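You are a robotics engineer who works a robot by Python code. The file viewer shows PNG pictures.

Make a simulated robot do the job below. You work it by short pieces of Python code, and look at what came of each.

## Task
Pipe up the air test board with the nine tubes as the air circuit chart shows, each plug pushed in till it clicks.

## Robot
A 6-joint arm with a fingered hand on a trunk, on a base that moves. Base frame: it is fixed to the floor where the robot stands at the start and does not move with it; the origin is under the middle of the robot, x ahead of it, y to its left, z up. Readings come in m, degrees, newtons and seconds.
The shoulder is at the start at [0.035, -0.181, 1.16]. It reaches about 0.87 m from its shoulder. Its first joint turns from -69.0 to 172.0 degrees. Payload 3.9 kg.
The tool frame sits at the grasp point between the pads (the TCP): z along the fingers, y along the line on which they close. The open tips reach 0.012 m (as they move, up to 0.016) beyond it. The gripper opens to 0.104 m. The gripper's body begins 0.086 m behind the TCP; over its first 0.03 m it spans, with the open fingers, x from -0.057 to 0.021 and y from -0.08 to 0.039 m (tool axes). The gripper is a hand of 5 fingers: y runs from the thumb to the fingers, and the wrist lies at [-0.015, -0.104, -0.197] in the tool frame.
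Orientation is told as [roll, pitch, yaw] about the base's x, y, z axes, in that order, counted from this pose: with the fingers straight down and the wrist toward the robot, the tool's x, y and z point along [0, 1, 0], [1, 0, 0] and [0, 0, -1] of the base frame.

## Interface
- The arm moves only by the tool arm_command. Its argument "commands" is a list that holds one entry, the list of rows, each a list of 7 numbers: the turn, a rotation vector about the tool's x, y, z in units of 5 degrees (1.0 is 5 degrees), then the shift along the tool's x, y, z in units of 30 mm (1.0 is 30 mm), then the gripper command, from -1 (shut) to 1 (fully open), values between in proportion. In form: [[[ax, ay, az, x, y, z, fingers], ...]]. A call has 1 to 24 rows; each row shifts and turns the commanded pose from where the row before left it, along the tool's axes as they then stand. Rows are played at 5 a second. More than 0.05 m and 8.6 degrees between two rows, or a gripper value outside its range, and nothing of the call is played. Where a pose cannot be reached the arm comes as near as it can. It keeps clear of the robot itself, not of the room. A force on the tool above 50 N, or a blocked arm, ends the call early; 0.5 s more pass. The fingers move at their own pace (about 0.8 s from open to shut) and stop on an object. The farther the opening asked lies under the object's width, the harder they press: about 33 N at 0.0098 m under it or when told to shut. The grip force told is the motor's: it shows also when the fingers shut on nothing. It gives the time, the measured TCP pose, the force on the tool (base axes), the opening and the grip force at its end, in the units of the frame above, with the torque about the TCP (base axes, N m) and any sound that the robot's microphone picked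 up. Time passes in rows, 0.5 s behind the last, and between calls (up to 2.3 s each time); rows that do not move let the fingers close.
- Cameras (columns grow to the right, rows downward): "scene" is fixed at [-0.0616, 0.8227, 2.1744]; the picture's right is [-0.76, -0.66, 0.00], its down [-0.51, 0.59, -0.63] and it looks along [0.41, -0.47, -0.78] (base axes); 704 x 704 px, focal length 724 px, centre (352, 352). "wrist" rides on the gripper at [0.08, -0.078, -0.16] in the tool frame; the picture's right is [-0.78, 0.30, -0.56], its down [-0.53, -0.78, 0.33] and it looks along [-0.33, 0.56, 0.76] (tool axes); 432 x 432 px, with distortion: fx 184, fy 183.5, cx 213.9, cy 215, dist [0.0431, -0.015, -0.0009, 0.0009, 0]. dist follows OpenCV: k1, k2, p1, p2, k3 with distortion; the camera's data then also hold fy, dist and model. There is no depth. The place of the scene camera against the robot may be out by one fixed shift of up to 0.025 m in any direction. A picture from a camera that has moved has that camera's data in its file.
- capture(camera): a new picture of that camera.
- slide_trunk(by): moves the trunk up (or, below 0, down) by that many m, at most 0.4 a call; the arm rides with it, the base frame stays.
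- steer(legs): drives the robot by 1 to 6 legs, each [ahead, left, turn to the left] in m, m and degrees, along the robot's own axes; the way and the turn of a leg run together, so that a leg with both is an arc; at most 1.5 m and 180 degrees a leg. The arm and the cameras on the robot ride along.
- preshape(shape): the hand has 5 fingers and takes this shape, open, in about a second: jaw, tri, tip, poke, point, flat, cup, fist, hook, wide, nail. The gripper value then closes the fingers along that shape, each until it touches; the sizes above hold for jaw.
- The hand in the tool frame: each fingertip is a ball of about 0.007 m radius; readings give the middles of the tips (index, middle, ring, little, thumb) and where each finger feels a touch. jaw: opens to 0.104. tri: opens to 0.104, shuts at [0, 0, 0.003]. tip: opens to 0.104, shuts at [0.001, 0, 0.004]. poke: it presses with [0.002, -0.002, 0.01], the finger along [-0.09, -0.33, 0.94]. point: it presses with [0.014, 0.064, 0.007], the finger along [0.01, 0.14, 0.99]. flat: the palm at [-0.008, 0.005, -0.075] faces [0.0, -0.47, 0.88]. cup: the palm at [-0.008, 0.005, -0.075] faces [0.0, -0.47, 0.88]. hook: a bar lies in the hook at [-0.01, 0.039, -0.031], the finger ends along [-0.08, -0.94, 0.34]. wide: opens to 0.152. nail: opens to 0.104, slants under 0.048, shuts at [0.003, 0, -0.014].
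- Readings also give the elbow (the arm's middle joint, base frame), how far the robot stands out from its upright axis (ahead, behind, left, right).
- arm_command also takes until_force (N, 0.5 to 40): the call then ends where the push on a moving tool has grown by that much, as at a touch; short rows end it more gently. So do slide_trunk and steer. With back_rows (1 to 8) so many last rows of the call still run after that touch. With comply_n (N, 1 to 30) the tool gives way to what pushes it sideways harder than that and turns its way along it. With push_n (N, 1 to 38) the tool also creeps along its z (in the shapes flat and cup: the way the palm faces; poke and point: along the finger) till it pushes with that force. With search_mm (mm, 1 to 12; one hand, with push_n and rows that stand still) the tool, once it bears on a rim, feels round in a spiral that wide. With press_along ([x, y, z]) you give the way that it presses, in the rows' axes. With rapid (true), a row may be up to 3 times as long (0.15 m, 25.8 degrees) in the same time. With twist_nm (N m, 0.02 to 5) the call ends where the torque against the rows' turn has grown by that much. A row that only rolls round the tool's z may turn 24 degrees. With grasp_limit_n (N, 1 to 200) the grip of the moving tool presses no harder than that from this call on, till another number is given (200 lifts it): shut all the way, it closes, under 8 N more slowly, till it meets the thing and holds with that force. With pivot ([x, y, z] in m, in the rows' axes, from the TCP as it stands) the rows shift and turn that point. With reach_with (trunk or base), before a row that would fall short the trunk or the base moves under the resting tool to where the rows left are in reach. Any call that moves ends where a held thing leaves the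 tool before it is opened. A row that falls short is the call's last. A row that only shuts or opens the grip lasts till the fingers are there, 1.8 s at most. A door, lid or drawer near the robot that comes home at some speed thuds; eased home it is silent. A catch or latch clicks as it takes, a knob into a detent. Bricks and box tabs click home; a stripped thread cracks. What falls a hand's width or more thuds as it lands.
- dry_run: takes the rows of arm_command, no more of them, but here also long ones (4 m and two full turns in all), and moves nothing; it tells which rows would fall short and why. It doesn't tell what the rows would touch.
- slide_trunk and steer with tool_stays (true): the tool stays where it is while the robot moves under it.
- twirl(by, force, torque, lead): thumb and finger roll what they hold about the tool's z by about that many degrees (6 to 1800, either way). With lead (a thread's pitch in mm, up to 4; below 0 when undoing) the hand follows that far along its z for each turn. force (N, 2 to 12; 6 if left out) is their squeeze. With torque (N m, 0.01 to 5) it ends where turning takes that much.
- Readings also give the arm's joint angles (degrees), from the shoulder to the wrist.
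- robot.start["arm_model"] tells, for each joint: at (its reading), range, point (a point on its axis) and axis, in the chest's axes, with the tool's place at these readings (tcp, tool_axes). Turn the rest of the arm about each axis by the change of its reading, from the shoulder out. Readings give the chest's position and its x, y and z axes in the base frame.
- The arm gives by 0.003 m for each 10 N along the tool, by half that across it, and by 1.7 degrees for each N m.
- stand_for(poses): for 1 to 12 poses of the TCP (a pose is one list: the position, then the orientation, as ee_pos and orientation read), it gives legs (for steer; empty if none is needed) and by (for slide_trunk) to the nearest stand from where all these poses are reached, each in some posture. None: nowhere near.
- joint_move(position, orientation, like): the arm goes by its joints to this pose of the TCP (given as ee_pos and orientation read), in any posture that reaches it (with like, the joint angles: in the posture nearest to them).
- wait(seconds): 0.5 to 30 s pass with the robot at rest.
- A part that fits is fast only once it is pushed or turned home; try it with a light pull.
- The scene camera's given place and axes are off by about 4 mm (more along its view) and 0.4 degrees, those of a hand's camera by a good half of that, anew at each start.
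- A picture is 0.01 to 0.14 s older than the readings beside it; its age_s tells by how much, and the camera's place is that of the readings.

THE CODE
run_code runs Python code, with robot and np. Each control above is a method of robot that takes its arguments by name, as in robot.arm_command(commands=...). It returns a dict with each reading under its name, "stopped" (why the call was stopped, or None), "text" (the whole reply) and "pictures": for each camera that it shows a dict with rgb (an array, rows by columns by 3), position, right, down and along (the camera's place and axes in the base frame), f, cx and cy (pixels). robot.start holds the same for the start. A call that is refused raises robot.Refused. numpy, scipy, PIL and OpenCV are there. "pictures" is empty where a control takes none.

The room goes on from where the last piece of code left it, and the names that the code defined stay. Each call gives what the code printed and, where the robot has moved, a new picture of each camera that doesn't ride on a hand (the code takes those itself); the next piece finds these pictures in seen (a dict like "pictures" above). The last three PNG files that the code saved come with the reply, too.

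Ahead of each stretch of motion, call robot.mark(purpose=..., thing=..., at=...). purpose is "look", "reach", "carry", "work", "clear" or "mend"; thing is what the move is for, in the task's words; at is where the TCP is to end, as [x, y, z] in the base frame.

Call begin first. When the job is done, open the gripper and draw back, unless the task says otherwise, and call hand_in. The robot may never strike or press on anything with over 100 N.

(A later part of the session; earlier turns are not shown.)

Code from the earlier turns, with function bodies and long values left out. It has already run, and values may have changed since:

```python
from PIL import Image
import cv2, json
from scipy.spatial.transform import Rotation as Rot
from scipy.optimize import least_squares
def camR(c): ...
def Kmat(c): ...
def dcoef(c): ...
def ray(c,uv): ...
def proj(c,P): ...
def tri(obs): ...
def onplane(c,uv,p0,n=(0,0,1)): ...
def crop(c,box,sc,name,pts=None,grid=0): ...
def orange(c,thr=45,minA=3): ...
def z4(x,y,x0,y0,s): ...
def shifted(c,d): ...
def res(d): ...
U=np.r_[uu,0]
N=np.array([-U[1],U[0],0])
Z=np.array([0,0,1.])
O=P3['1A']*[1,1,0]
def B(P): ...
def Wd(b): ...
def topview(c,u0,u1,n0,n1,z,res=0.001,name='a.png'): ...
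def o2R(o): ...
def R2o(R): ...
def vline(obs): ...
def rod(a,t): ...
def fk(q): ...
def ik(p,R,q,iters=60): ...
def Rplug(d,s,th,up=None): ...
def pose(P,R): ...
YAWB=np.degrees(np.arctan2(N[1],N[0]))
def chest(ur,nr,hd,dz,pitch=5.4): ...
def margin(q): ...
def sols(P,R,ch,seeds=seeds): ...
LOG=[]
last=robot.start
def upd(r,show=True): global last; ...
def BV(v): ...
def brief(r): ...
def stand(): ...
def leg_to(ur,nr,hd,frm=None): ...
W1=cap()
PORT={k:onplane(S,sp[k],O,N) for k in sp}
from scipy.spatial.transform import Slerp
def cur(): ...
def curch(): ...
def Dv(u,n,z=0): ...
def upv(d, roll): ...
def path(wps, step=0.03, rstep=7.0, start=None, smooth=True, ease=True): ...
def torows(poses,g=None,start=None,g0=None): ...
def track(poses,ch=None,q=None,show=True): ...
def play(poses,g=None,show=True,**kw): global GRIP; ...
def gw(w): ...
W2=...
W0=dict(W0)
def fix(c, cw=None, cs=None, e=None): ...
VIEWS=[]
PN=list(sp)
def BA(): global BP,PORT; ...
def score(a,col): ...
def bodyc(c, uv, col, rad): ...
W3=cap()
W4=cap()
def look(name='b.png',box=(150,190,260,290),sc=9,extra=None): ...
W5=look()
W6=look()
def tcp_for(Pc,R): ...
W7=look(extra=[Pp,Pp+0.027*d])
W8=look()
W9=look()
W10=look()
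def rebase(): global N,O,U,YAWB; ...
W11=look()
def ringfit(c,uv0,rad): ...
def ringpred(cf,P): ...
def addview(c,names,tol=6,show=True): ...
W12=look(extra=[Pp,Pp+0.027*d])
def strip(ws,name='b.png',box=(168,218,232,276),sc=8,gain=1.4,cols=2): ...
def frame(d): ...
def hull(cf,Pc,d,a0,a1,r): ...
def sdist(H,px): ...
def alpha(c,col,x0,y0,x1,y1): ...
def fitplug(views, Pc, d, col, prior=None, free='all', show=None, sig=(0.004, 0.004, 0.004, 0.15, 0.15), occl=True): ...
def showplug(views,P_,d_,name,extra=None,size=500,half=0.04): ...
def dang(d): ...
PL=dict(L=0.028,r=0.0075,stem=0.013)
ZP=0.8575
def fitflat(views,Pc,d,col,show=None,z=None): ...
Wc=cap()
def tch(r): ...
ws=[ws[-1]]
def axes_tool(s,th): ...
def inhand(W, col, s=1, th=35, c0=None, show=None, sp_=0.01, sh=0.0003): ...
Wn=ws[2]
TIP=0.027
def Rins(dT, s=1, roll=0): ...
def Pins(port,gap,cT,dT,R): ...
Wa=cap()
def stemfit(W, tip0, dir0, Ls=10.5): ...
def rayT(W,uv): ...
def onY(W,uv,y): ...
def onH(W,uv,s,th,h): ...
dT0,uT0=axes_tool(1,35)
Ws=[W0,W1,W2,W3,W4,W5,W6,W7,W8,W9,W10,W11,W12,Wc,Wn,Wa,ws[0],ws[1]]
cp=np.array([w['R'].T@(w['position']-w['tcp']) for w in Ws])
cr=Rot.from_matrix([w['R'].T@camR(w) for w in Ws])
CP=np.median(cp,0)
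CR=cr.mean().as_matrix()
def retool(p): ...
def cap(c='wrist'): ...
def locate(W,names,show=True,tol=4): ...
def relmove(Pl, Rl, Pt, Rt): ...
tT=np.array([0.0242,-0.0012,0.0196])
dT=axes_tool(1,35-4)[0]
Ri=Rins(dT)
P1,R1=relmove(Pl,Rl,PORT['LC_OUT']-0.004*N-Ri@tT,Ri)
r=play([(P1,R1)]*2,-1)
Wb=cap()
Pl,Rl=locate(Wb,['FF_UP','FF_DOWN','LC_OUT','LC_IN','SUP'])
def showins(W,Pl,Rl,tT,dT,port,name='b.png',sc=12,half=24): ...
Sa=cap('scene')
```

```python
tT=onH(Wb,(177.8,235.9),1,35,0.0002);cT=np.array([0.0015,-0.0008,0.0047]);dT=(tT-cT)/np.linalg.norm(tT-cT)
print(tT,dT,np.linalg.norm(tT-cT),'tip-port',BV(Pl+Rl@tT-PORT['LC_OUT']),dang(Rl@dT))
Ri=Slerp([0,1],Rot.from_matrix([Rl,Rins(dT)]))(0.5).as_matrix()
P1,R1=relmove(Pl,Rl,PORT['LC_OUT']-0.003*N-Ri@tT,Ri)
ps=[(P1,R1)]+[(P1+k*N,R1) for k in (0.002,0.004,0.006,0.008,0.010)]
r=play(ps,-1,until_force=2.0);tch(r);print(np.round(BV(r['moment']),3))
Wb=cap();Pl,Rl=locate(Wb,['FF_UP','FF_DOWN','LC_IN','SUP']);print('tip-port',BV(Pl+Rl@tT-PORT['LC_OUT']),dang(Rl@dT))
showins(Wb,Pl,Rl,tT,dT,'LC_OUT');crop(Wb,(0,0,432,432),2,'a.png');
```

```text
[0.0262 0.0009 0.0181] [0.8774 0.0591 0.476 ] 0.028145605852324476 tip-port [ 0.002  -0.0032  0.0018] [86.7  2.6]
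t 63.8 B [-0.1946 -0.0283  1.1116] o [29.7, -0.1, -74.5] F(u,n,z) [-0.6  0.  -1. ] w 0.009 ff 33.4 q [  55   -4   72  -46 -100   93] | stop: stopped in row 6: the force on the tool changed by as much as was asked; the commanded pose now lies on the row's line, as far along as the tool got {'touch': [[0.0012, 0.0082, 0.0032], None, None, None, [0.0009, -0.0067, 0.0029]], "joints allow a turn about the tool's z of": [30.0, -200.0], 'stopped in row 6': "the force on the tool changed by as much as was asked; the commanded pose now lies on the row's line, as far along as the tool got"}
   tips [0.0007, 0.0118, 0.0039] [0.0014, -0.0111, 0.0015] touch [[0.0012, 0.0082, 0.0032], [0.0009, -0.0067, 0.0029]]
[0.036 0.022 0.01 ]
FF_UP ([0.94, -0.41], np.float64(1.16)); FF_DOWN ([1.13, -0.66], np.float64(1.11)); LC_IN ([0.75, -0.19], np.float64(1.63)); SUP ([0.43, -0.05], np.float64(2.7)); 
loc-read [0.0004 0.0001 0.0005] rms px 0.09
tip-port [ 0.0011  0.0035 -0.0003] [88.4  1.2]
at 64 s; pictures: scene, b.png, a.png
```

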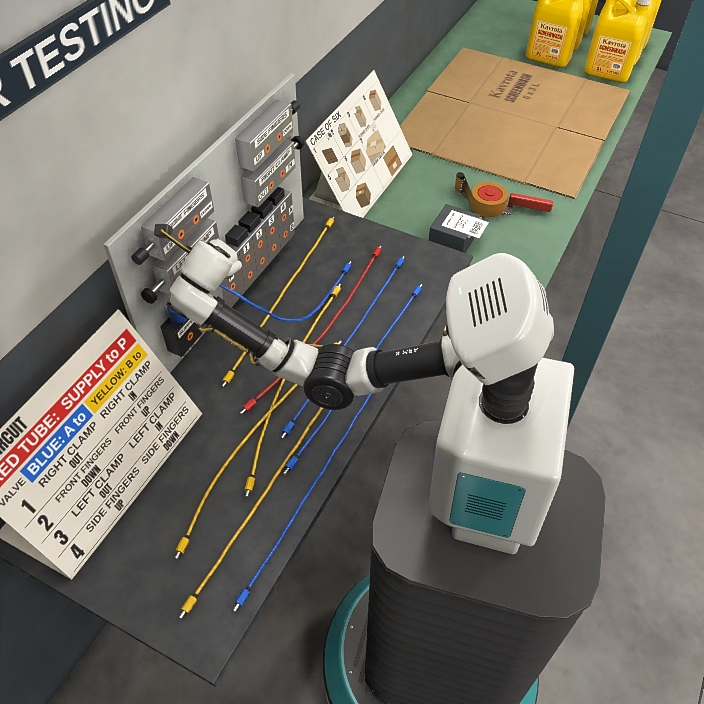

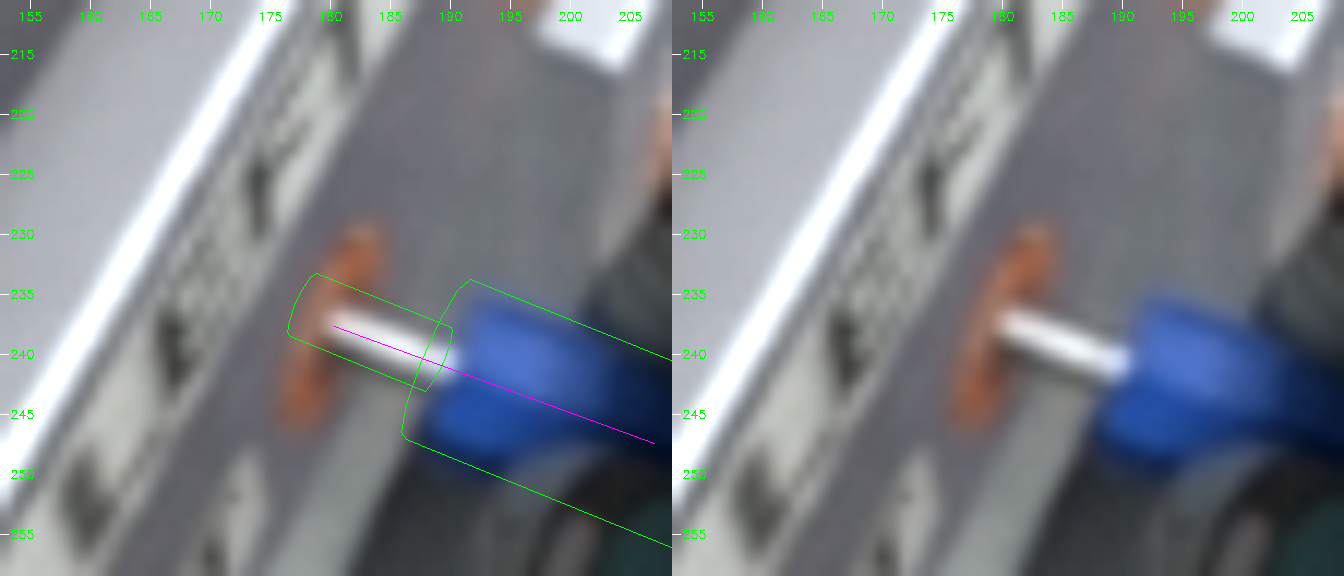

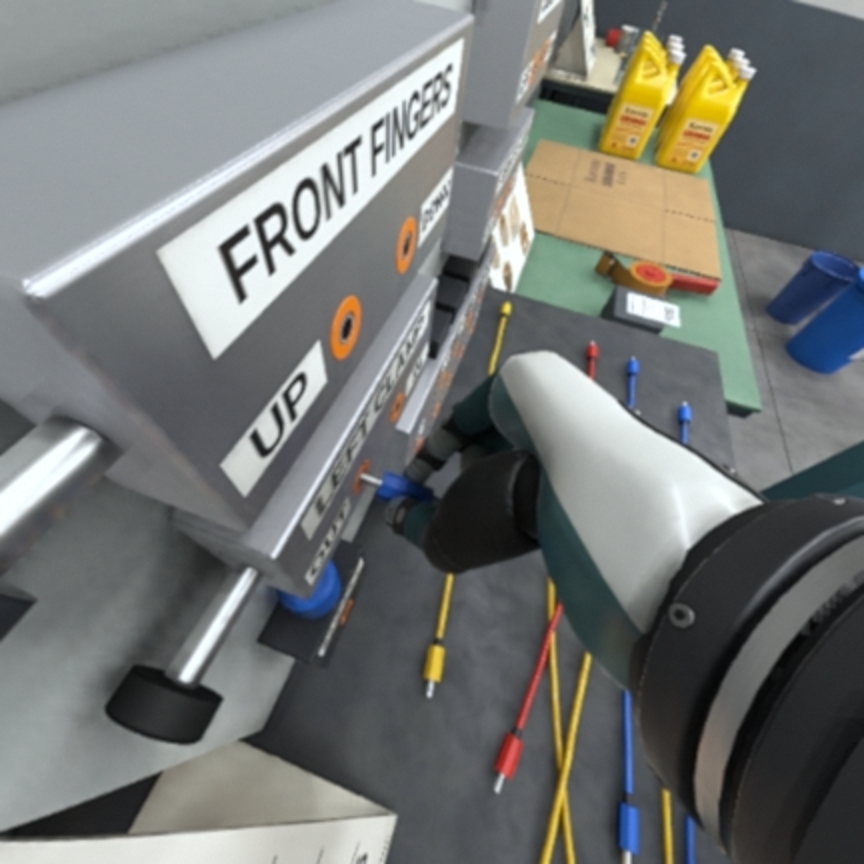

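```python
P,R=cur()
ps=[(P+k*N,R) for k in (0.003,0.006,0.009,0.012,0.015)]
r=play(ps,-1,until_force=12.0);tch(r);print(np.round(BV(r['moment']),3));print(r['text'][-400:])
Wb=cap();Pl,Rl=locate(Wb,['FF_UP','FF_DOWN']);print('tip-port',BV(Pl+Rl@tT-PORT['LC_OUT']),dang(Rl@dT))
showins(Wb,Pl,Rl,tT,dT,'LC_OUT',half=28,sc=10)
```

```text
t 65.5 B [-0.1945 -0.0225  1.1132] o [29.3, -0.1, -75.0] F(u,n,z) [ 0.9 -6.7  0.7] w 0.0106 ff 32.8 q [  57   -3   68  -45 -100   95] | stop: stopped in row 5: the force on the tool changed by as much as was asked; the commanded pose now lies on the row's line, as far along as the tool got {'touch': [[0.0013, 0.0091, 0.0033], None, None, None, [-0.0029, -0.0032, 0.0012]], "joints allow a turn about the tool's z of": [40.0, -210.0], 'stopped in row 5': "the force on the tool changed by as much as was asked; the commanded pose now lies on the row's line, as far along as the tool got"}
   tips [0.0013, 0.0126, 0.0032] [-0.0041, -0.0077, 0.0006] touch [[0.0013, 0.0091, 0.0033], [-0.0029, -0.0032, 0.0012]]
[-0.019  0.005 -0.06 ]
l left (down, up): [-0.368, 0.089]
robot x, y, heading: [0.1715, 0.2341, 24.9]
stands out: [0.651, 0.284, 0.284, 0.363]
chest position: [0.1487, 0.2223, 1.2636]
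chest axes: [[0.9063, 0.422, -0.0227], [-0.4221, 0.9065, 0.0018], [0.0214, 0.008, 0.9997]]
stopped in row 5: the force on the tool changed by as much as was asked; the commanded pose now lies on the row's line, as far along as the tool got
FF_UP ([-0.25, 1.86], np.float64(1.17)); FF_DOWN ([-0.05, 1.3], np.float64(1.21)); 
loc-read [0.0005 0.0008 0.0005] rms px 0.08
tip-port [0.0016 0.01   0.0012] [87.9  0.8]
at 65 s; pictures: scene, b.png
```

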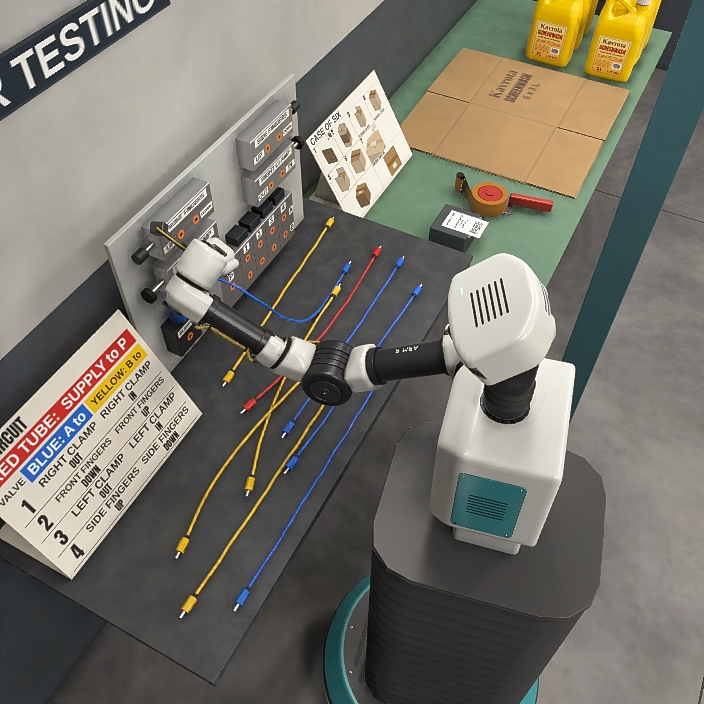

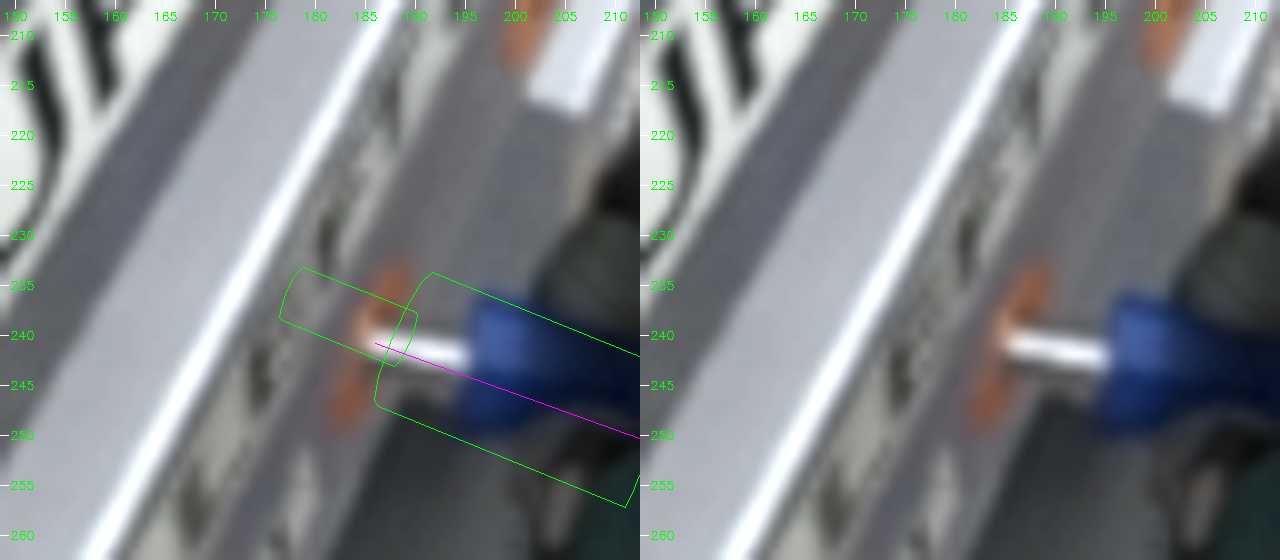

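```python
def about(P,R,pivot,rv):
    dR=Rot.from_rotvec(np.radians(rv)).as_matrix();return pivot+dR@(P-pivot),dR@R
def rep(r,port):
    P=np.array(r['ee_pos']);F=np.array(r['wrist_force']);Mt=np.array(r['moment'])+np.cross(P-PORT[port],F)
    print('   tcp-port',BV(P-PORT[port]),'M_port',np.round(BV(Mt),3),'idx',r['fingertips'][0],'th',r['fingertips'][4],'heard',r.get('heard'))
P,R=cur();piv=PORT['LC_OUT']
ps=[]
for t in (0.5,1,1):
    P1,R1=about(P,R,piv,-8*t*Z);ps.append((P1+t*(-0.001*U+0.0007*Z),R1))
r=play(ps,-1);rep(r,'LC_OUT');Wa=cap()
P,R=cur()
r=play([(P+k*(N-0.2*U),R) for k in (0.002,0.004,0.006,0.008,0.010)],-1,until_force=8.0);rep(r,'LC_OUT');Wb=cap()
strip([Wa,Wb],box=(165,215,229,270),sc=9,gain=1.6)
```

```text
t 66.4 B [-0.199  -0.0206  1.113 ] o [29.4, 0.1, -82.5] F(u,n,z) [ 0.7 -6.1 -1.3] w 0.0106 ff 33.3 q [  59   -5   62  -49 -102  103] | stop: None {'touch': [[0.0011, 0.0108, 0.0033], None, None, None, [-0.0007, -0.0036, 0.0018]], "joints allow a turn about the tool's z of": [60.0, -220.0]}
   tcp-port [-0.0035 -0.0206  0.0034] M_port [ 0.033 -0.019  0.045] idx [0.0013, 0.0126, 0.0032] th [-0.0019, -0.0091, 0.0009] heard None
t 68.1 B [-0.2002 -0.0185  1.115 ] o [29.4, -0.2, -82.9] F(u,n,z) [ 1.4 -7.   0.5] w 0.0101 ff 33.5 q [  60   -5   60  -49 -102  104] | stop: stopped in row 5: the force on the tool changed by as much as was asked; the commanded pose now lies on the row's line, as far along as the tool got {'touch': [[0.0015, 0.0105, 0.0027], None, None, None, [0.0, -0.0043, 0.0021]], "joints allow a turn about the tool's z of": [60.0, -250.0], 'stopped in row 5': "the force on the tool changed by as much as was asked; the commanded pose now lies on the row's line, as far along as the tool got"}
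   tcp-port [-0.0048 -0.0185  0.0054] M_port [-0.022  0.012  0.039] idx [0.0013, 0.0126, 0.0032] th [-0.0019, -0.0095, 0.0023] heard None
at 68 s; pictures: scene, b.png
```

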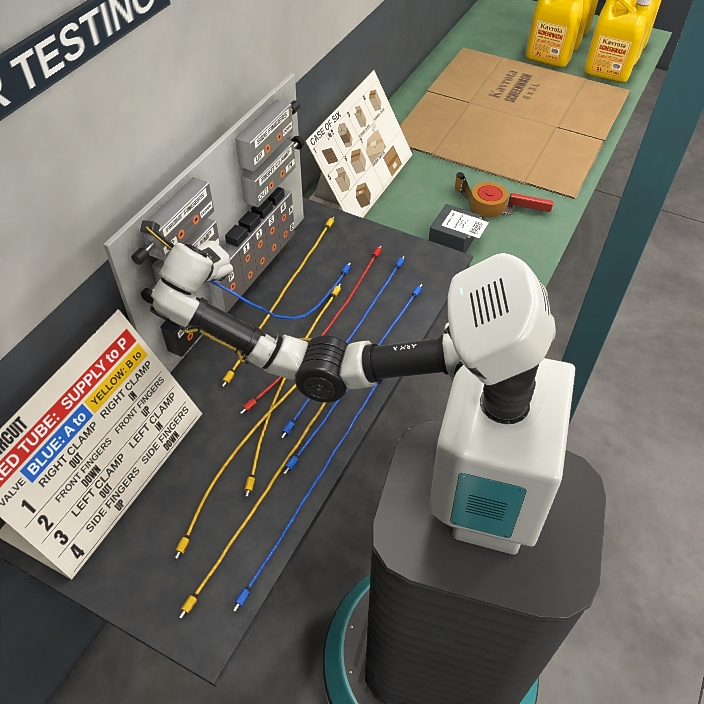

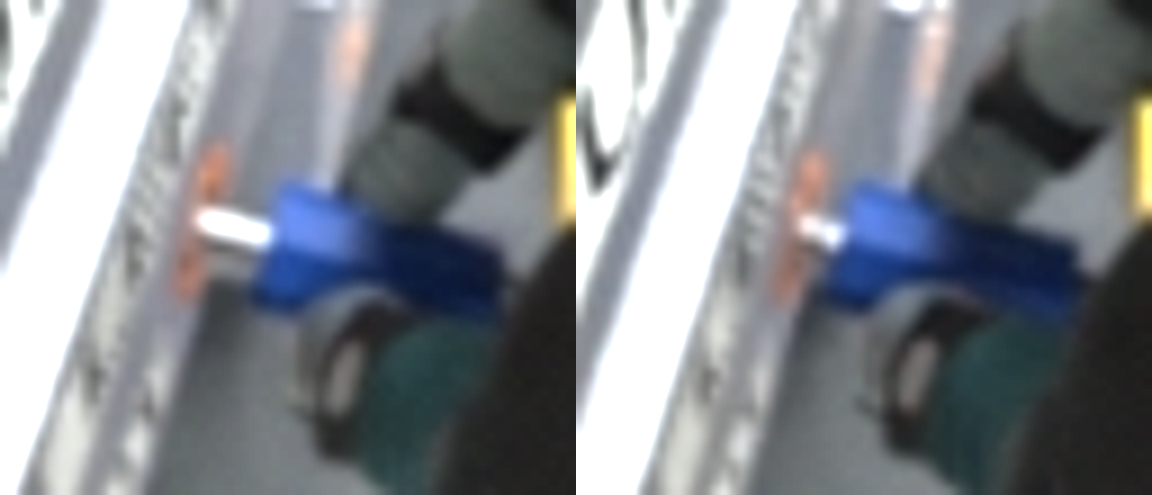

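```python
P,R=cur()
r=play([(P+k*(N-0.3*Z),R) for k in (0.001,0.002,0.003,0.004,0.005,0.006,0.007,0.008)],-1,until_force=10.0);rep(r,'LC_OUT');Wa=cap()
strip([Wb,Wa],box=(165,215,229,270),sc=9,gain=1.6)
```

```text
t 70.2 B [-0.1995 -0.0184  1.1138] o [29.1, 0.0, -82.9] F(u,n,z) [  0.3 -10.6   1.4] w 0.0103 ff 33.0 q [  60   -5   60  -48 -102  104] | stop: stopped in row 8: the force on the tool changed by as much as was asked; the commanded pose now lies on the row's line, as far along as the tool got {'touch': [[0.0016, 0.0106, 0.0021], None, None, None, [0.0002, -0.0042, 0.0014]], "joints allow a turn about the tool's z of": [60.0, -250.0], 'stopped in row 8': "the force on the tool changed by as much as was asked; the commanded pose now lies on the row's line, as far along as the tool got"}
   tcp-port [-0.004  -0.0184  0.0042] M_port [-0.005 -0.008  0.108] idx [0.0013, 0.0126, 0.0032] th [-0.0006, -0.0083, 0.0025] heard None
at 70 s; pictures: scene, b.png
```

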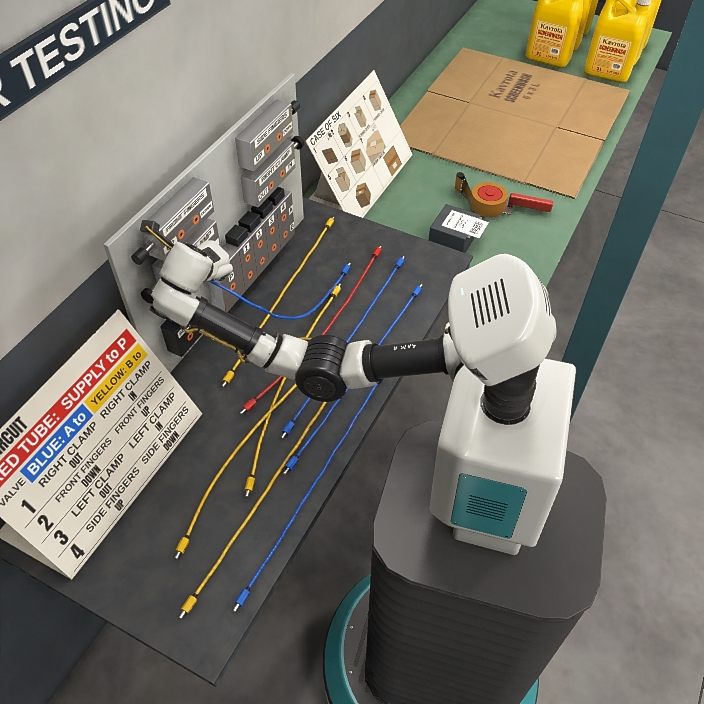

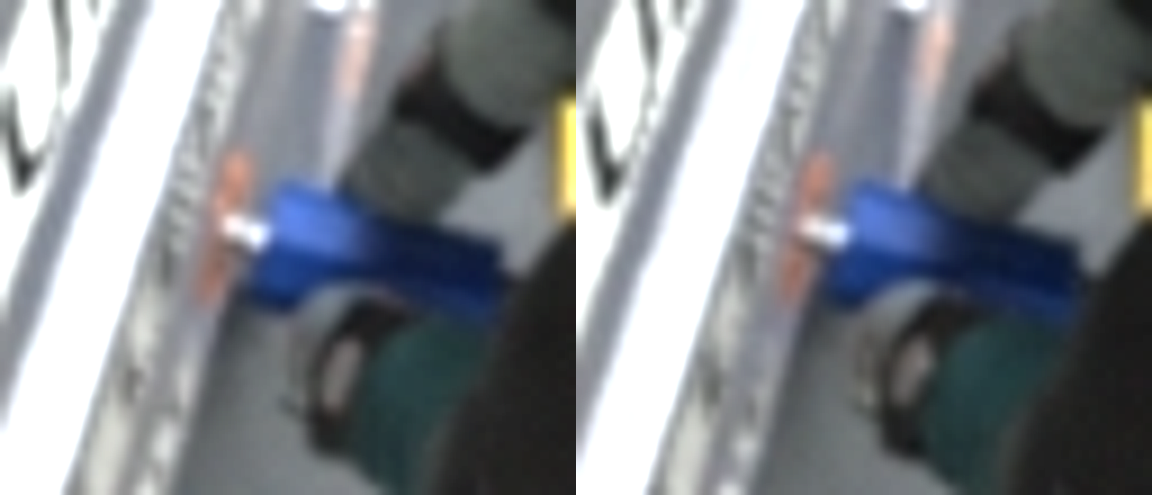

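```python
P,R=cur();ps=[]
for t in (0.33,0.66,1,1,1,1):
    ps.append(about(P,R,piv,4*t*Z))
r=play(ps,-1,push_n=20,press_along=(R.T@N).tolist());rep(r,'LC_OUT');Wb=cap();print(r['text'][-300:])
strip([Wa,Wb],box=(165,215,229,270),sc=9,gain=1.6)
```

```text
t 71.7 B [-0.1988 -0.0151  1.1138] o [29.5, 0.3, -78.8] F(u,n,z) [ -0.7 -12.8  -0.1] w 0.0104 ff 33.5 q [  60   -4   62  -46 -100  100] | stop: None {'mean force': [-13.24, -2.54, 0.63], 'touch': [[0.0009, 0.0098, 0.0029], None, None, None, [0.0024, -0.0032, 0.002]], "joints allow a turn about the tool's z of": [60.0, -230.0], 'heard': 'snap'}
   tcp-port [-0.0034 -0.0151  0.0042] M_port [ 0.005 -0.042  0.053] idx [0.0013, 0.0126, 0.0032] th [0.0022, -0.0087, 0.002] heard snap
ol's z of: [60.0, -230.0]
trunk travel left (down, up): [-0.368, 0.089]
robot x, y, heading: [0.1715, 0.2341, 24.9]
stands out: [0.666, 0.284, 0.284, 0.358]
chest position: [0.1464, 0.2223, 1.2641]
chest axes: [[0.9064, 0.4219, -0.0213], [-0.422, 0.9066, 0.001], [0.0197, 0.0081, 0.9998]]
heard: snap
at 72 s; pictures: scene, b.png
```

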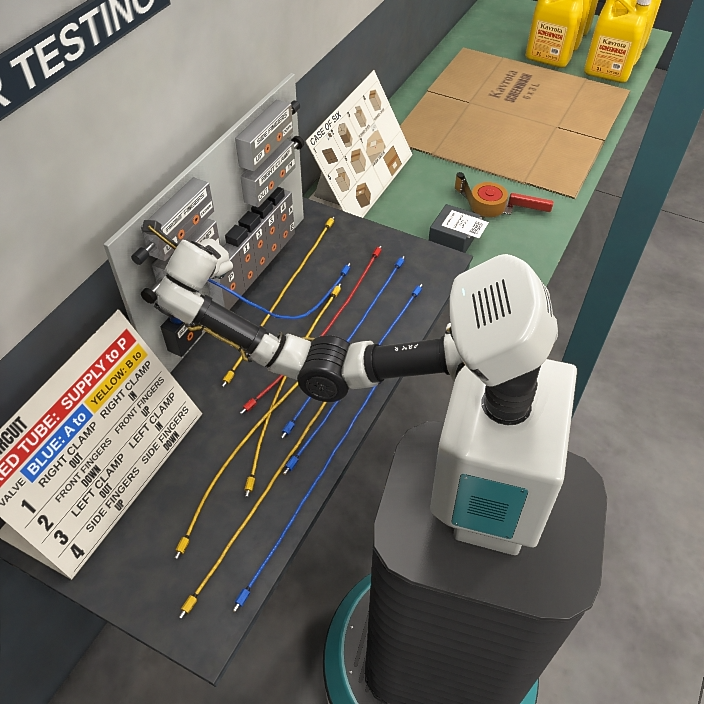

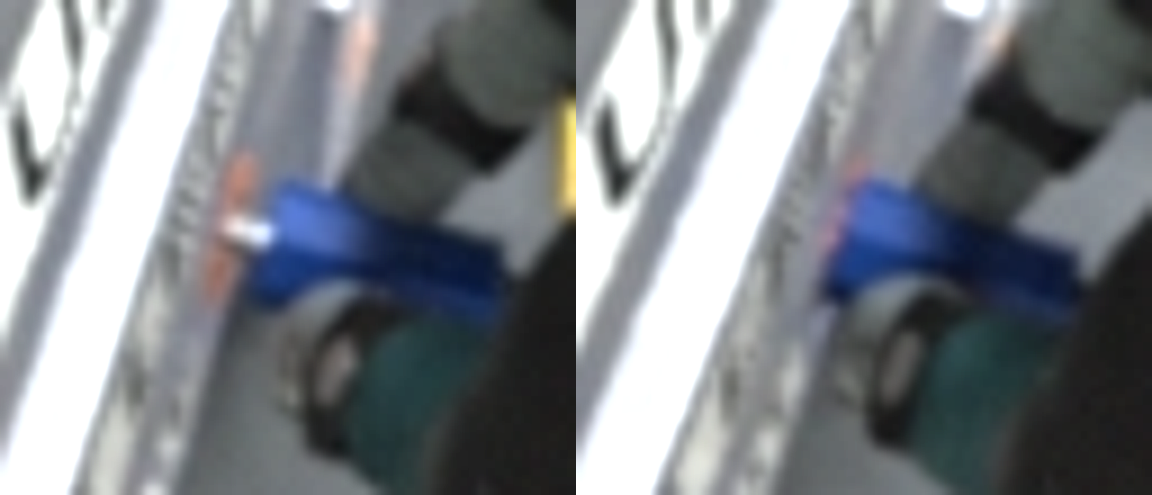

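```python
P,R=cur()
r=play([(P-k*N,R) for k in (0.002,0.004,0.006,0.008,0.010,0.012)],-1,until_force=16.5);rep(r,'LC_OUT');Wa=cap()
strip([Wb,Wa],box=(165,215,229,270),sc=9,gain=1.6)
```

```text
t 73.3 B [-0.2003 -0.0171  1.113 ] o [29.7, -0.1, -78.5] F(u,n,z) [-0.   4.9  1.8] w 0.0104 ff 33.3 q [  58   -4   65  -47 -100   99] | stop: None {'touch': [[0.0011, 0.0101, 0.0027], None, None, None, [0.0041, -0.0045, 0.0015]], "joints allow a turn about the tool's z of": [40.0, -210.0]}
   tcp-port [-0.0049 -0.0171  0.0034] M_port [-0.028  0.004  0.135] idx [0.0013, 0.0126, 0.0032] th [0.0047, -0.0091, 0.0015] heard None
at 74 s; pictures: scene, b.png
```

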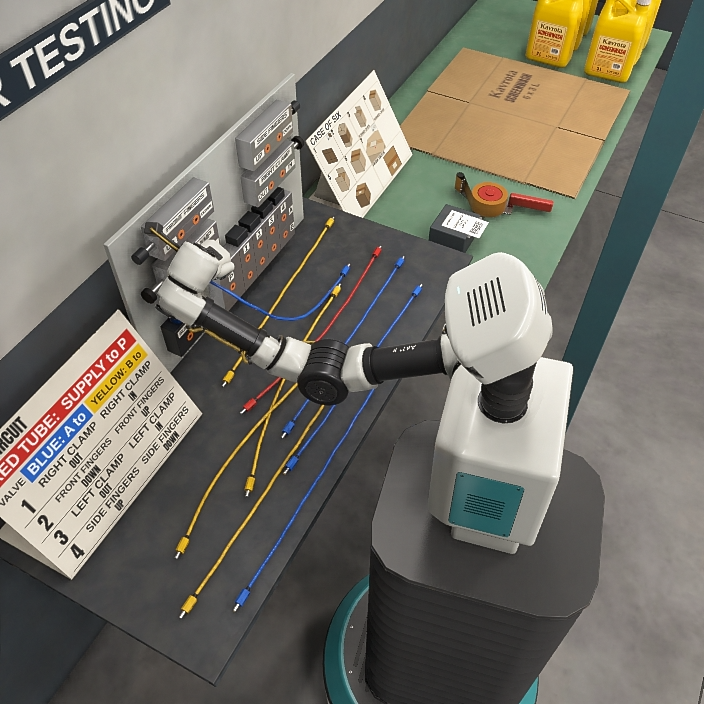

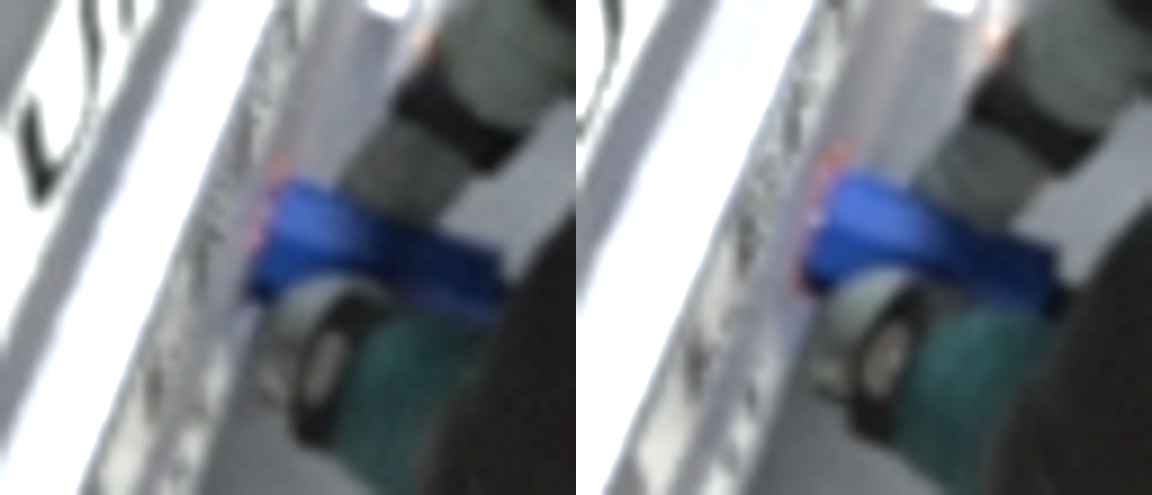

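```python
print(last['chest axes'],last['chest position'])
P,R=cur()
Pe=P+0.09*Z-0.09*N+0.03*U
robot.mark(purpose='clear',thing='blue plug in LEFT CLAMP OUT',at=Pe.tolist())
ps=[(P+0.002*N,R),(P+0.002*N,R)]+path([(P+0.03*Z-0.018*N,R),(Pe,Rplug(Dv(-0.3,1),1,35))],step=0.025,start=(P+0.002*N,R))
track(ps)
r=play(ps,gw(0.03))
Wa=cap();Sa=cap('scene');crop(Wa,(0,0,432,432),2.2,'a.png',grid=40);crop(Sa,(160,220,380,400),5,'c.png',grid=20);
print(last['chest axes'],last['chest position'])
```

```text
[[0.9062, 0.4221, -0.0256], [-0.4222, 0.9065, 0.0021], [0.0241, 0.0089, 0.9997]] [0.1521, 0.2244, 1.2643]
rows 9 maxerr 0.0001 margin 2 maxdq 8 end q [  52    2  104  -35 -112   69] elbow minz 1.08
t 75.7 B [-0.1687 -0.1113  1.2034] o [35.2, 0.1, -59.4] F(u,n,z) [ 0.6 -0.7  0.6] w 0.0311 ff 0.1 q [  52    1  104  -35 -112   69] | stop: None {"joints allow a turn about the tool's z of": [0.0, -180.0]}
[[0.9063, 0.422, -0.0238], [-0.422, 0.9066, 0.0023], [0.0225, 0.0079, 0.9997]] [0.1511, 0.2236, 1.2639]
at 76 s; pictures: scene, a.png, c.png
```

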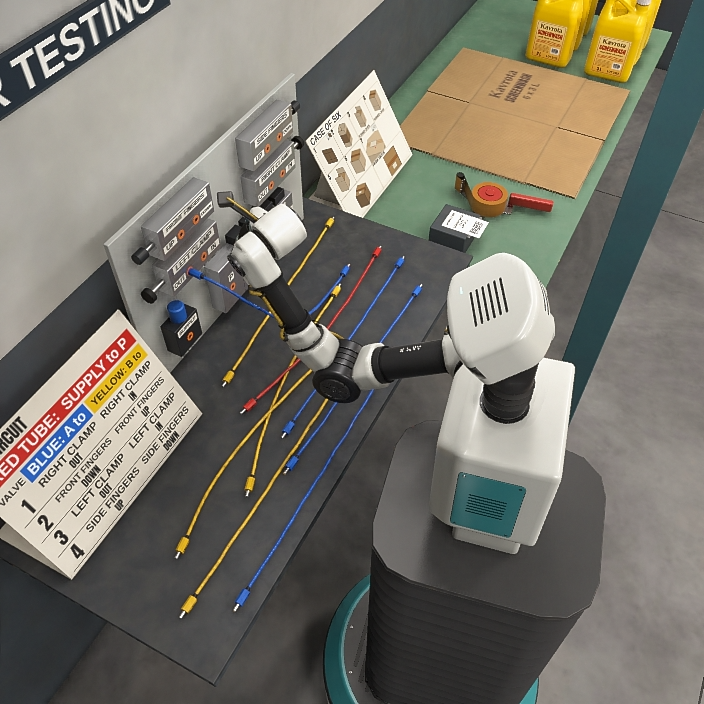

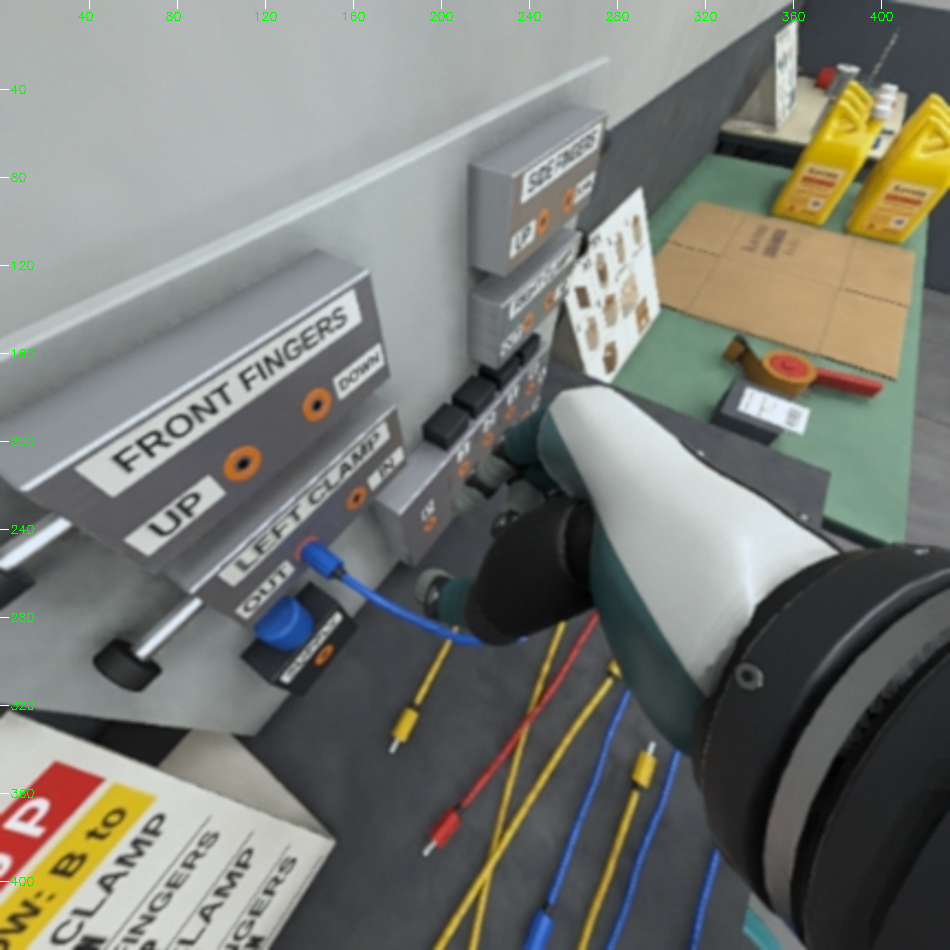

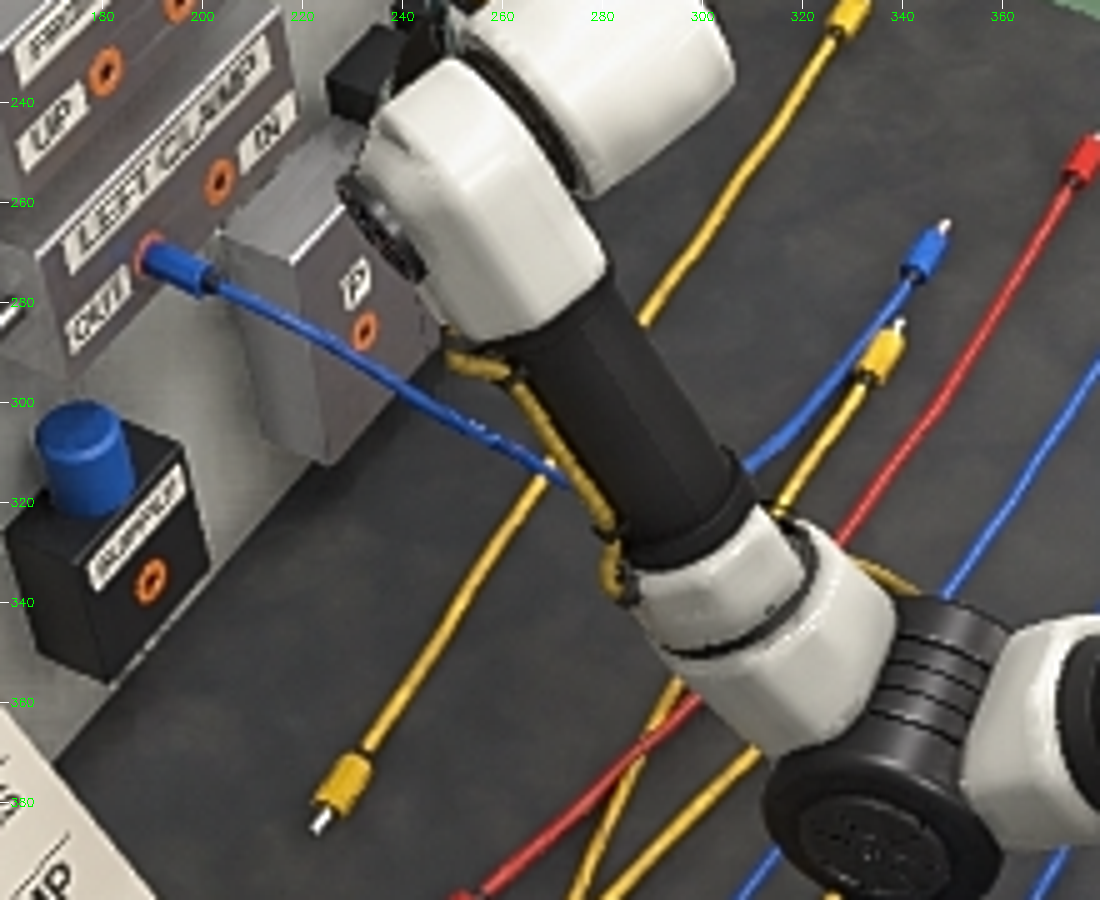

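```python
addview(Wa,['FF_UP','FF_DOWN','LC_IN','SUP','SF_UP','SF_DOWN','RC_OUT','RC_IN','P','1A']);BA();rebase()
from scipy.optimize import minimize
NS=14;LT=0.53
def rodsolve(A,dA,Bp,dB=None,Lg=0.15,init=None,Lt=LT):
    # board coords; A: rear of plug, dA: outgoing direction; Bp far end (dB: direction arriving), table contact
    h=Lt/NS
    if init is None:
        t=np.linspace(0,1,NS+1)[:,None];m0=np.array(dA)*0.6;m1=(np.array(dB) if dB is not None else np.array(Bp)-A)*0.6
        init=(2*t**3-3*t**2+1)*A+(t**3-2*t**2+t)*m0+(-2*t**3+3*t**2)*np.array(Bp)+(t**3-t**2)*m1
    def f(x):
        X=np.r_[[A],x.reshape(-1,3),[Bp]];E=np.diff(X,axis=0);l=np.linalg.norm(E,axis=1);T=E/l[:,None]
        b=((np.diff(T,axis=0))**2).sum()/(2*h)+((T[0]-dA)**2).sum()/h
        if dB is not None: b+=((T[-1]-dB)**2).sum()/h
        return b+(X[:,2].sum()*h)/Lg**3+2e4*((l-h)**2).sum()/h+2e5*h*(np.minimum(X[:,2]-0.853,0)**2).sum()*20
    x=minimize(f,np.array(init)[1:-1].ravel(),method='BFGS',options=dict(maxiter=400)).x
    return np.r_[[A],x.reshape(-1,3),[Bp]]
def WD(X): X=np.array(X);return O+X[:,:1]*U+X[:,1:2]*N+X[:,2:]*Z
bR=B(onplane(fix(Sa),(342,275),ZP));print(bR)
A=B(PORT['LC_OUT'])+[0,-0.036,0]
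pa=[];pb=[]
for Lg in (0.08,0.12,0.18):
    X=rodsolve(A,np.array([0,-1.,0]),bR,np.array([1.,0.05,0]),Lg);print(Lg,np.round(X[::2],3).tolist())
    pa.append(crop(Wa,(120,220,280,340),3.5,None,pts=proj(fix(Wa),WD(X))));pb.append(crop(Sa,(180,250,360,340),3.1,None,pts=proj(fix(Sa),WD(X))))
Image.fromarray(np.hstack(pa)).save('a.png');Image.fromarray(np.hstack(pb)).save('b.png')
```

```text
FF_UP ([-0.25, 0.3], np.float64(1.17)); FF_DOWN ([-0.13, 0.01], np.float64(1.24)); LC_IN ([0.05, 0.22], np.float64(1.32)); SUP ([-0.13, 0.91], np.float64(1.85)); SF_UP ([-0.53, -0.21], np.float64(1.77)); SF_DOWN ([-0.73, -0.04], np.float64(1.75)); RC_OUT ([-0.46, -0.2], np.float64(1.78)); RC_IN ([-0.71, 0.06], np.float64(1.97)); P ([-0.21, 0.42], np.float64(2.08)); 1A ([-0.39, 0.41], np.float64(2.22)); 
w [-0.0063 -0.0011  0.0009 -0.0003 -0.0058  0.0024] sd [0.0011 0.0005 0.0014 0.0011 0.001  0.0019]
s [ 0.0056 -0.0128 -0.009  -0.0085 -0.0024  0.0073]
plane [0.0003 0.001 ] [0.0006 0.0024 0.0008 0.0017] rms px [0.07, 0.06, 0.08, 0.04, 0.09, 0.08, 0.07, 0.06, 0.09, 0.08, 0.12]
[ 0.1647 -0.1641  0.8575]
0.08 [[-0.195, -0.036, 1.109], [-0.179, -0.082, 1.054], [-0.152, -0.098, 0.984], [-0.113, -0.111, 0.919], [-0.057, -0.127, 0.872], [0.014, -0.144, 0.853], [0.089, -0.159, 0.853], [0.165, -0.164, 0.857]]
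0.12 [[-0.195, -0.036, 1.109], [-0.181, -0.097, 1.07], [-0.151, -0.126, 1.007], [-0.11, -0.142, 0.945], [-0.055, -0.153, 0.895], [0.014, -0.16, 0.864], [0.089, -0.165, 0.855], [0.165, -0.164, 0.857]]
0.18 [[-0.195, -0.036, 1.109], [-0.182, -0.104, 1.083], [-0.149, -0.147, 1.03], [-0.104, -0.169, 0.974], [-0.048, -0.176, 0.923], [0.017, -0.175, 0.885], [0.089, -0.17, 0.864], [0.165, -0.164, 0.857]]
at 76 s; pictures: a.png, b.png
```

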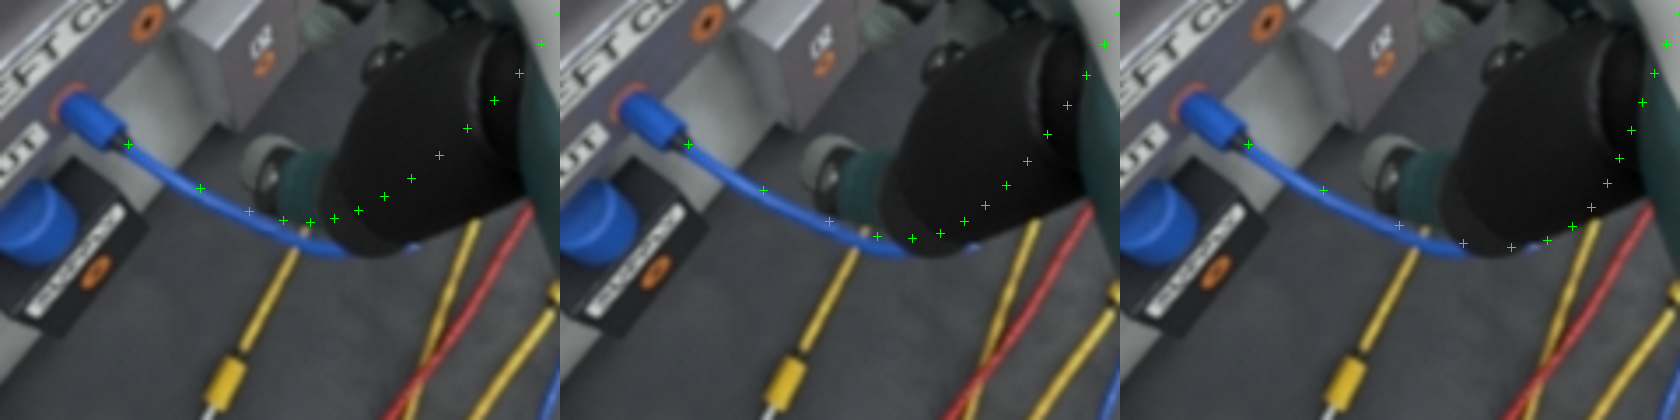

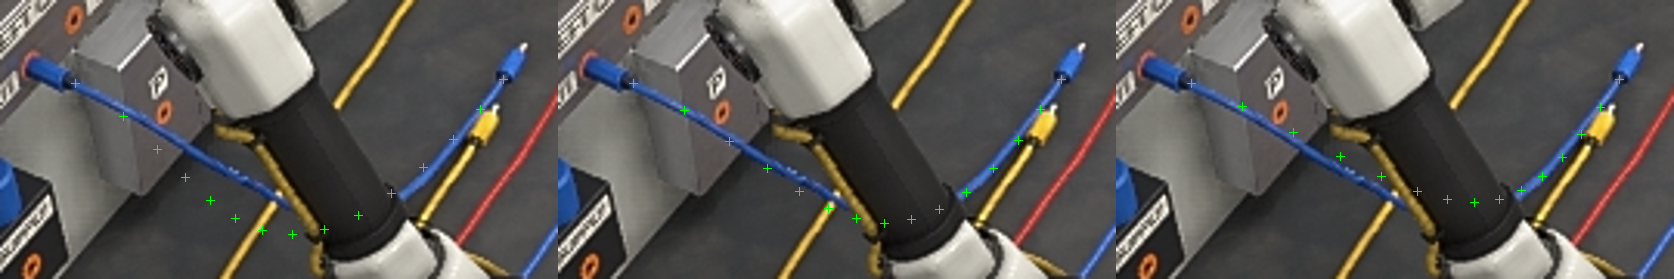

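```python
CON=[('SUP','P','r'),('1A','RC_OUT','b'),('1B','RC_IN','y'),('2A','FF_DOWN','b'),('2B','FF_UP','y'),('3A','LC_OUT','b'),('3B','LC_IN','y'),('4A','SF_UP','b'),('4B','SF_DOWN','y')]
LOOP={}
for a,b,c_ in CON:
    LOOP[a]=rodsolve(B(PORT[a])+[0,-0.036,0],np.array([0,-1.,0]),B(PORT[b])+[0,-0.036,0],np.array([0,1.,0]),0.155)
    print(a,b,np.round(LOOP[a][2:-1:2],2).tolist())
def plot3(curves,name='a.png',pts=()):
    img=np.full((800,1500,3),60,np.uint8);C={'r':(230,40,40),'b':(60,120,255),'y':(240,210,40),'w':(255,255,255),'g':(0,255,0)}
    f1=lambda X:np.c_[(X[:,0]+0.5)*900,(0.03-X[:,1])*900].astype(np.int32)
    f2=lambda X:np.c_[(X[:,0]+0.5)*900,790-(X[:,2]-0.85)*900].astype(np.int32)
    f3=lambda X:np.c_[1400+X[:,1]*900,790-(X[:,2]-0.85)*900].astype(np.int32)
    for X,c_ in curves:
        for f in (f1,f2,f3): cv2.polylines(img,[f(np.array(X))],False,C[c_],4)
    for k in PN:
        p=f2(B(PORT[k])[None])[0];cv2.putText(img,k,(int(p[0])-10,int(p[1])-8),0,.35,(255,255,255),1)
    Image.fromarray(img).save(name)
plot3([(LOOP[a],c_) for a,b,c_ in CON])
def chest(ur,nr,hd,dz=0.1):
    Rz=Rot.from_euler('z',YAWB+hd,degrees=True).as_matrix()
    return Wd([ur,nr,1.2639+dz-0.1])+Rz@np.array([-0.024,-0.001,0]),Rz@Rot.from_euler('y',1.3,degrees=True).as_matrix()
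def best(b,R,ch):
    so=[q for q in sols(Wd(b),R,ch,[[20,20,0,80,a,-60,c] for a,c in [(0,0),(70,-90),(-50,100)]]) if q[5]<0 and q[1]<90]
    return (int(margin(so[0])),so[0]) if so else (-99,None)
tests={'y1R':([0.325,-0.04,.862],Rplug(U,-1,45)),'rR':([0.28,-0.2,.862],Rplug(U,-1,45)),'b1R':([0.19,-0.16,.862],Rplug(U,-1,45)),'y2R':([0.11,-0.17,.862],Rplug(U,-1,45)),'b2R':([0.275,-0.27,.862],Rplug(U,-1,45)),'b3R':([0.2,-0.35,.862],Rplug(U,-1,45)),'b4R':([-0.08,-0.395,.862],Rplug(U,-1,45)),
'BP':([-0.07,-.016,.955],Rplug(N,-1,45)),'B3B':([0.11,-.016,.93],Rplug(N,-1,45)),'B4A':([0.165,-.016,.985],Rplug(N,-1,45)),'BRC':([0.175,-.016,1.11],Rplug(N,-1,45)),'BSF':([0.175,-.016,1.21],Rplug(N,-1,45)),'BFF':([-0.195,-.016,1.21],Rplug(N,-1,45)),
'AL':([-0.35,-0.2,.862],Rplug(-U,1,45)),'ALC':([-0.145,-.016,1.11],Rplug(N,1,45)),'AFF':([-0.195,-.016,1.21],Rplug(N,1,45)),'ASUP':([-0.24,-.016,.95],Rplug(N,1,45)),'ARC':([0.175,-.016,1.11],Rplug(N,1,45))}
print(' '*22,*['%5s'%k for k in tests])
for st in [(-0.5,-0.72,10),(-0.37,-0.72,11),(-0.25,-0.70,10),(-0.12,-0.72,11),(-0.12,-0.72,25),(-0.2,-0.70,0),(0,-0.72,25)]:
    ch=chest(*st);print('%22s'%str(st),*['%5d'%best(b,R,ch)[0] for b,R in tests.values()])
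```

```text
SUP P [[-0.25, -0.11, 0.93], [-0.24, -0.17, 0.89], [-0.19, -0.22, 0.86], [-0.12, -0.22, 0.86], [-0.07, -0.17, 0.89], [-0.06, -0.11, 0.93]]
1A RC_OUT [[0.0, -0.11, 0.96], [0.02, -0.18, 0.94], [0.07, -0.23, 0.96], [0.12, -0.23, 1.01], [0.14, -0.18, 1.06], [0.13, -0.11, 1.1]]
1B RC_IN [[0.01, -0.11, 0.92], [0.04, -0.18, 0.91], [0.1, -0.22, 0.94], [0.15, -0.21, 0.99], [0.17, -0.17, 1.05], [0.18, -0.11, 1.09]]
2A FF_DOWN [[0.04, -0.11, 0.98], [0.0, -0.17, 0.99], [-0.05, -0.21, 1.03], [-0.1, -0.2, 1.08], [-0.13, -0.17, 1.14], [-0.14, -0.11, 1.19]]
2B FF_UP [[0.03, -0.11, 0.94], [-0.01, -0.16, 0.96], [-0.07, -0.18, 1.01], [-0.12, -0.17, 1.07], [-0.16, -0.15, 1.13], [-0.18, -0.1, 1.18]]
3A LC_OUT [[0.09, -0.11, 0.97], [0.04, -0.16, 0.96], [-0.03, -0.19, 0.97], [-0.1, -0.19, 1.0], [-0.15, -0.16, 1.04], [-0.18, -0.11, 1.09]]
3B LC_IN [[0.09, -0.11, 0.92], [0.05, -0.17, 0.92], [-0.02, -0.2, 0.94], [-0.08, -0.2, 0.99], [-0.12, -0.16, 1.04], [-0.14, -0.11, 1.09]]
4A SF_UP [[0.16, -0.11, 0.97], [0.15, -0.19, 0.98], [0.14, -0.23, 1.03], [0.13, -0.23, 1.11], [0.12, -0.18, 1.16], [0.12, -0.11, 1.2]]
4B SF_DOWN [[0.17, -0.11, 0.93], [0.17, -0.18, 0.95], [0.17, -0.22, 1.01], [0.17, -0.22, 1.09], [0.17, -0.17, 1.15], [0.18, -0.11, 1.19]]
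                         y1R    rR   b1R   y2R   b2R   b3R   b4R    BP   B3B   B4A   BRC   BSF   BFF    AL   ALC   AFF  ASUP   ARC
     (-0.5, -0.72, 10)   -99   -99    17    34    10   -99    19   -99   -99   -99   -99   -99    19    38    30    21    26   -99
    (-0.37, -0.72, 11)   -99    29    41    50    17   -99    16    42   -99   -99   -99   -99    18    25    23    16    13    38
     (-0.25, -0.7, 10)     0    41    48    36    28    24   -99    43    34    25    25    16    15     0     6     1     0    31
    (-0.12, -0.72, 11)    19    44    29    17    35    23   -99    27    46    42    30    20    10   -99   -99   -99   -99    28
    (-0.12, -0.72, 25)    36    36    37    34    24    17   -99    48    29    15     1   -99    19     0    11     7    -4    16
       (-0.2, -0.7, 0)   -10    42    28    16    42    25   -99    23    31    25    24    17     7   -99   -99   -99   -99    28
        (0, -0.72, 25)    41    34    27    16    28    11   -99    28    49    35    26    30    13   -99     3   -99   -99    16
at 76 s; pictures: a.png
```

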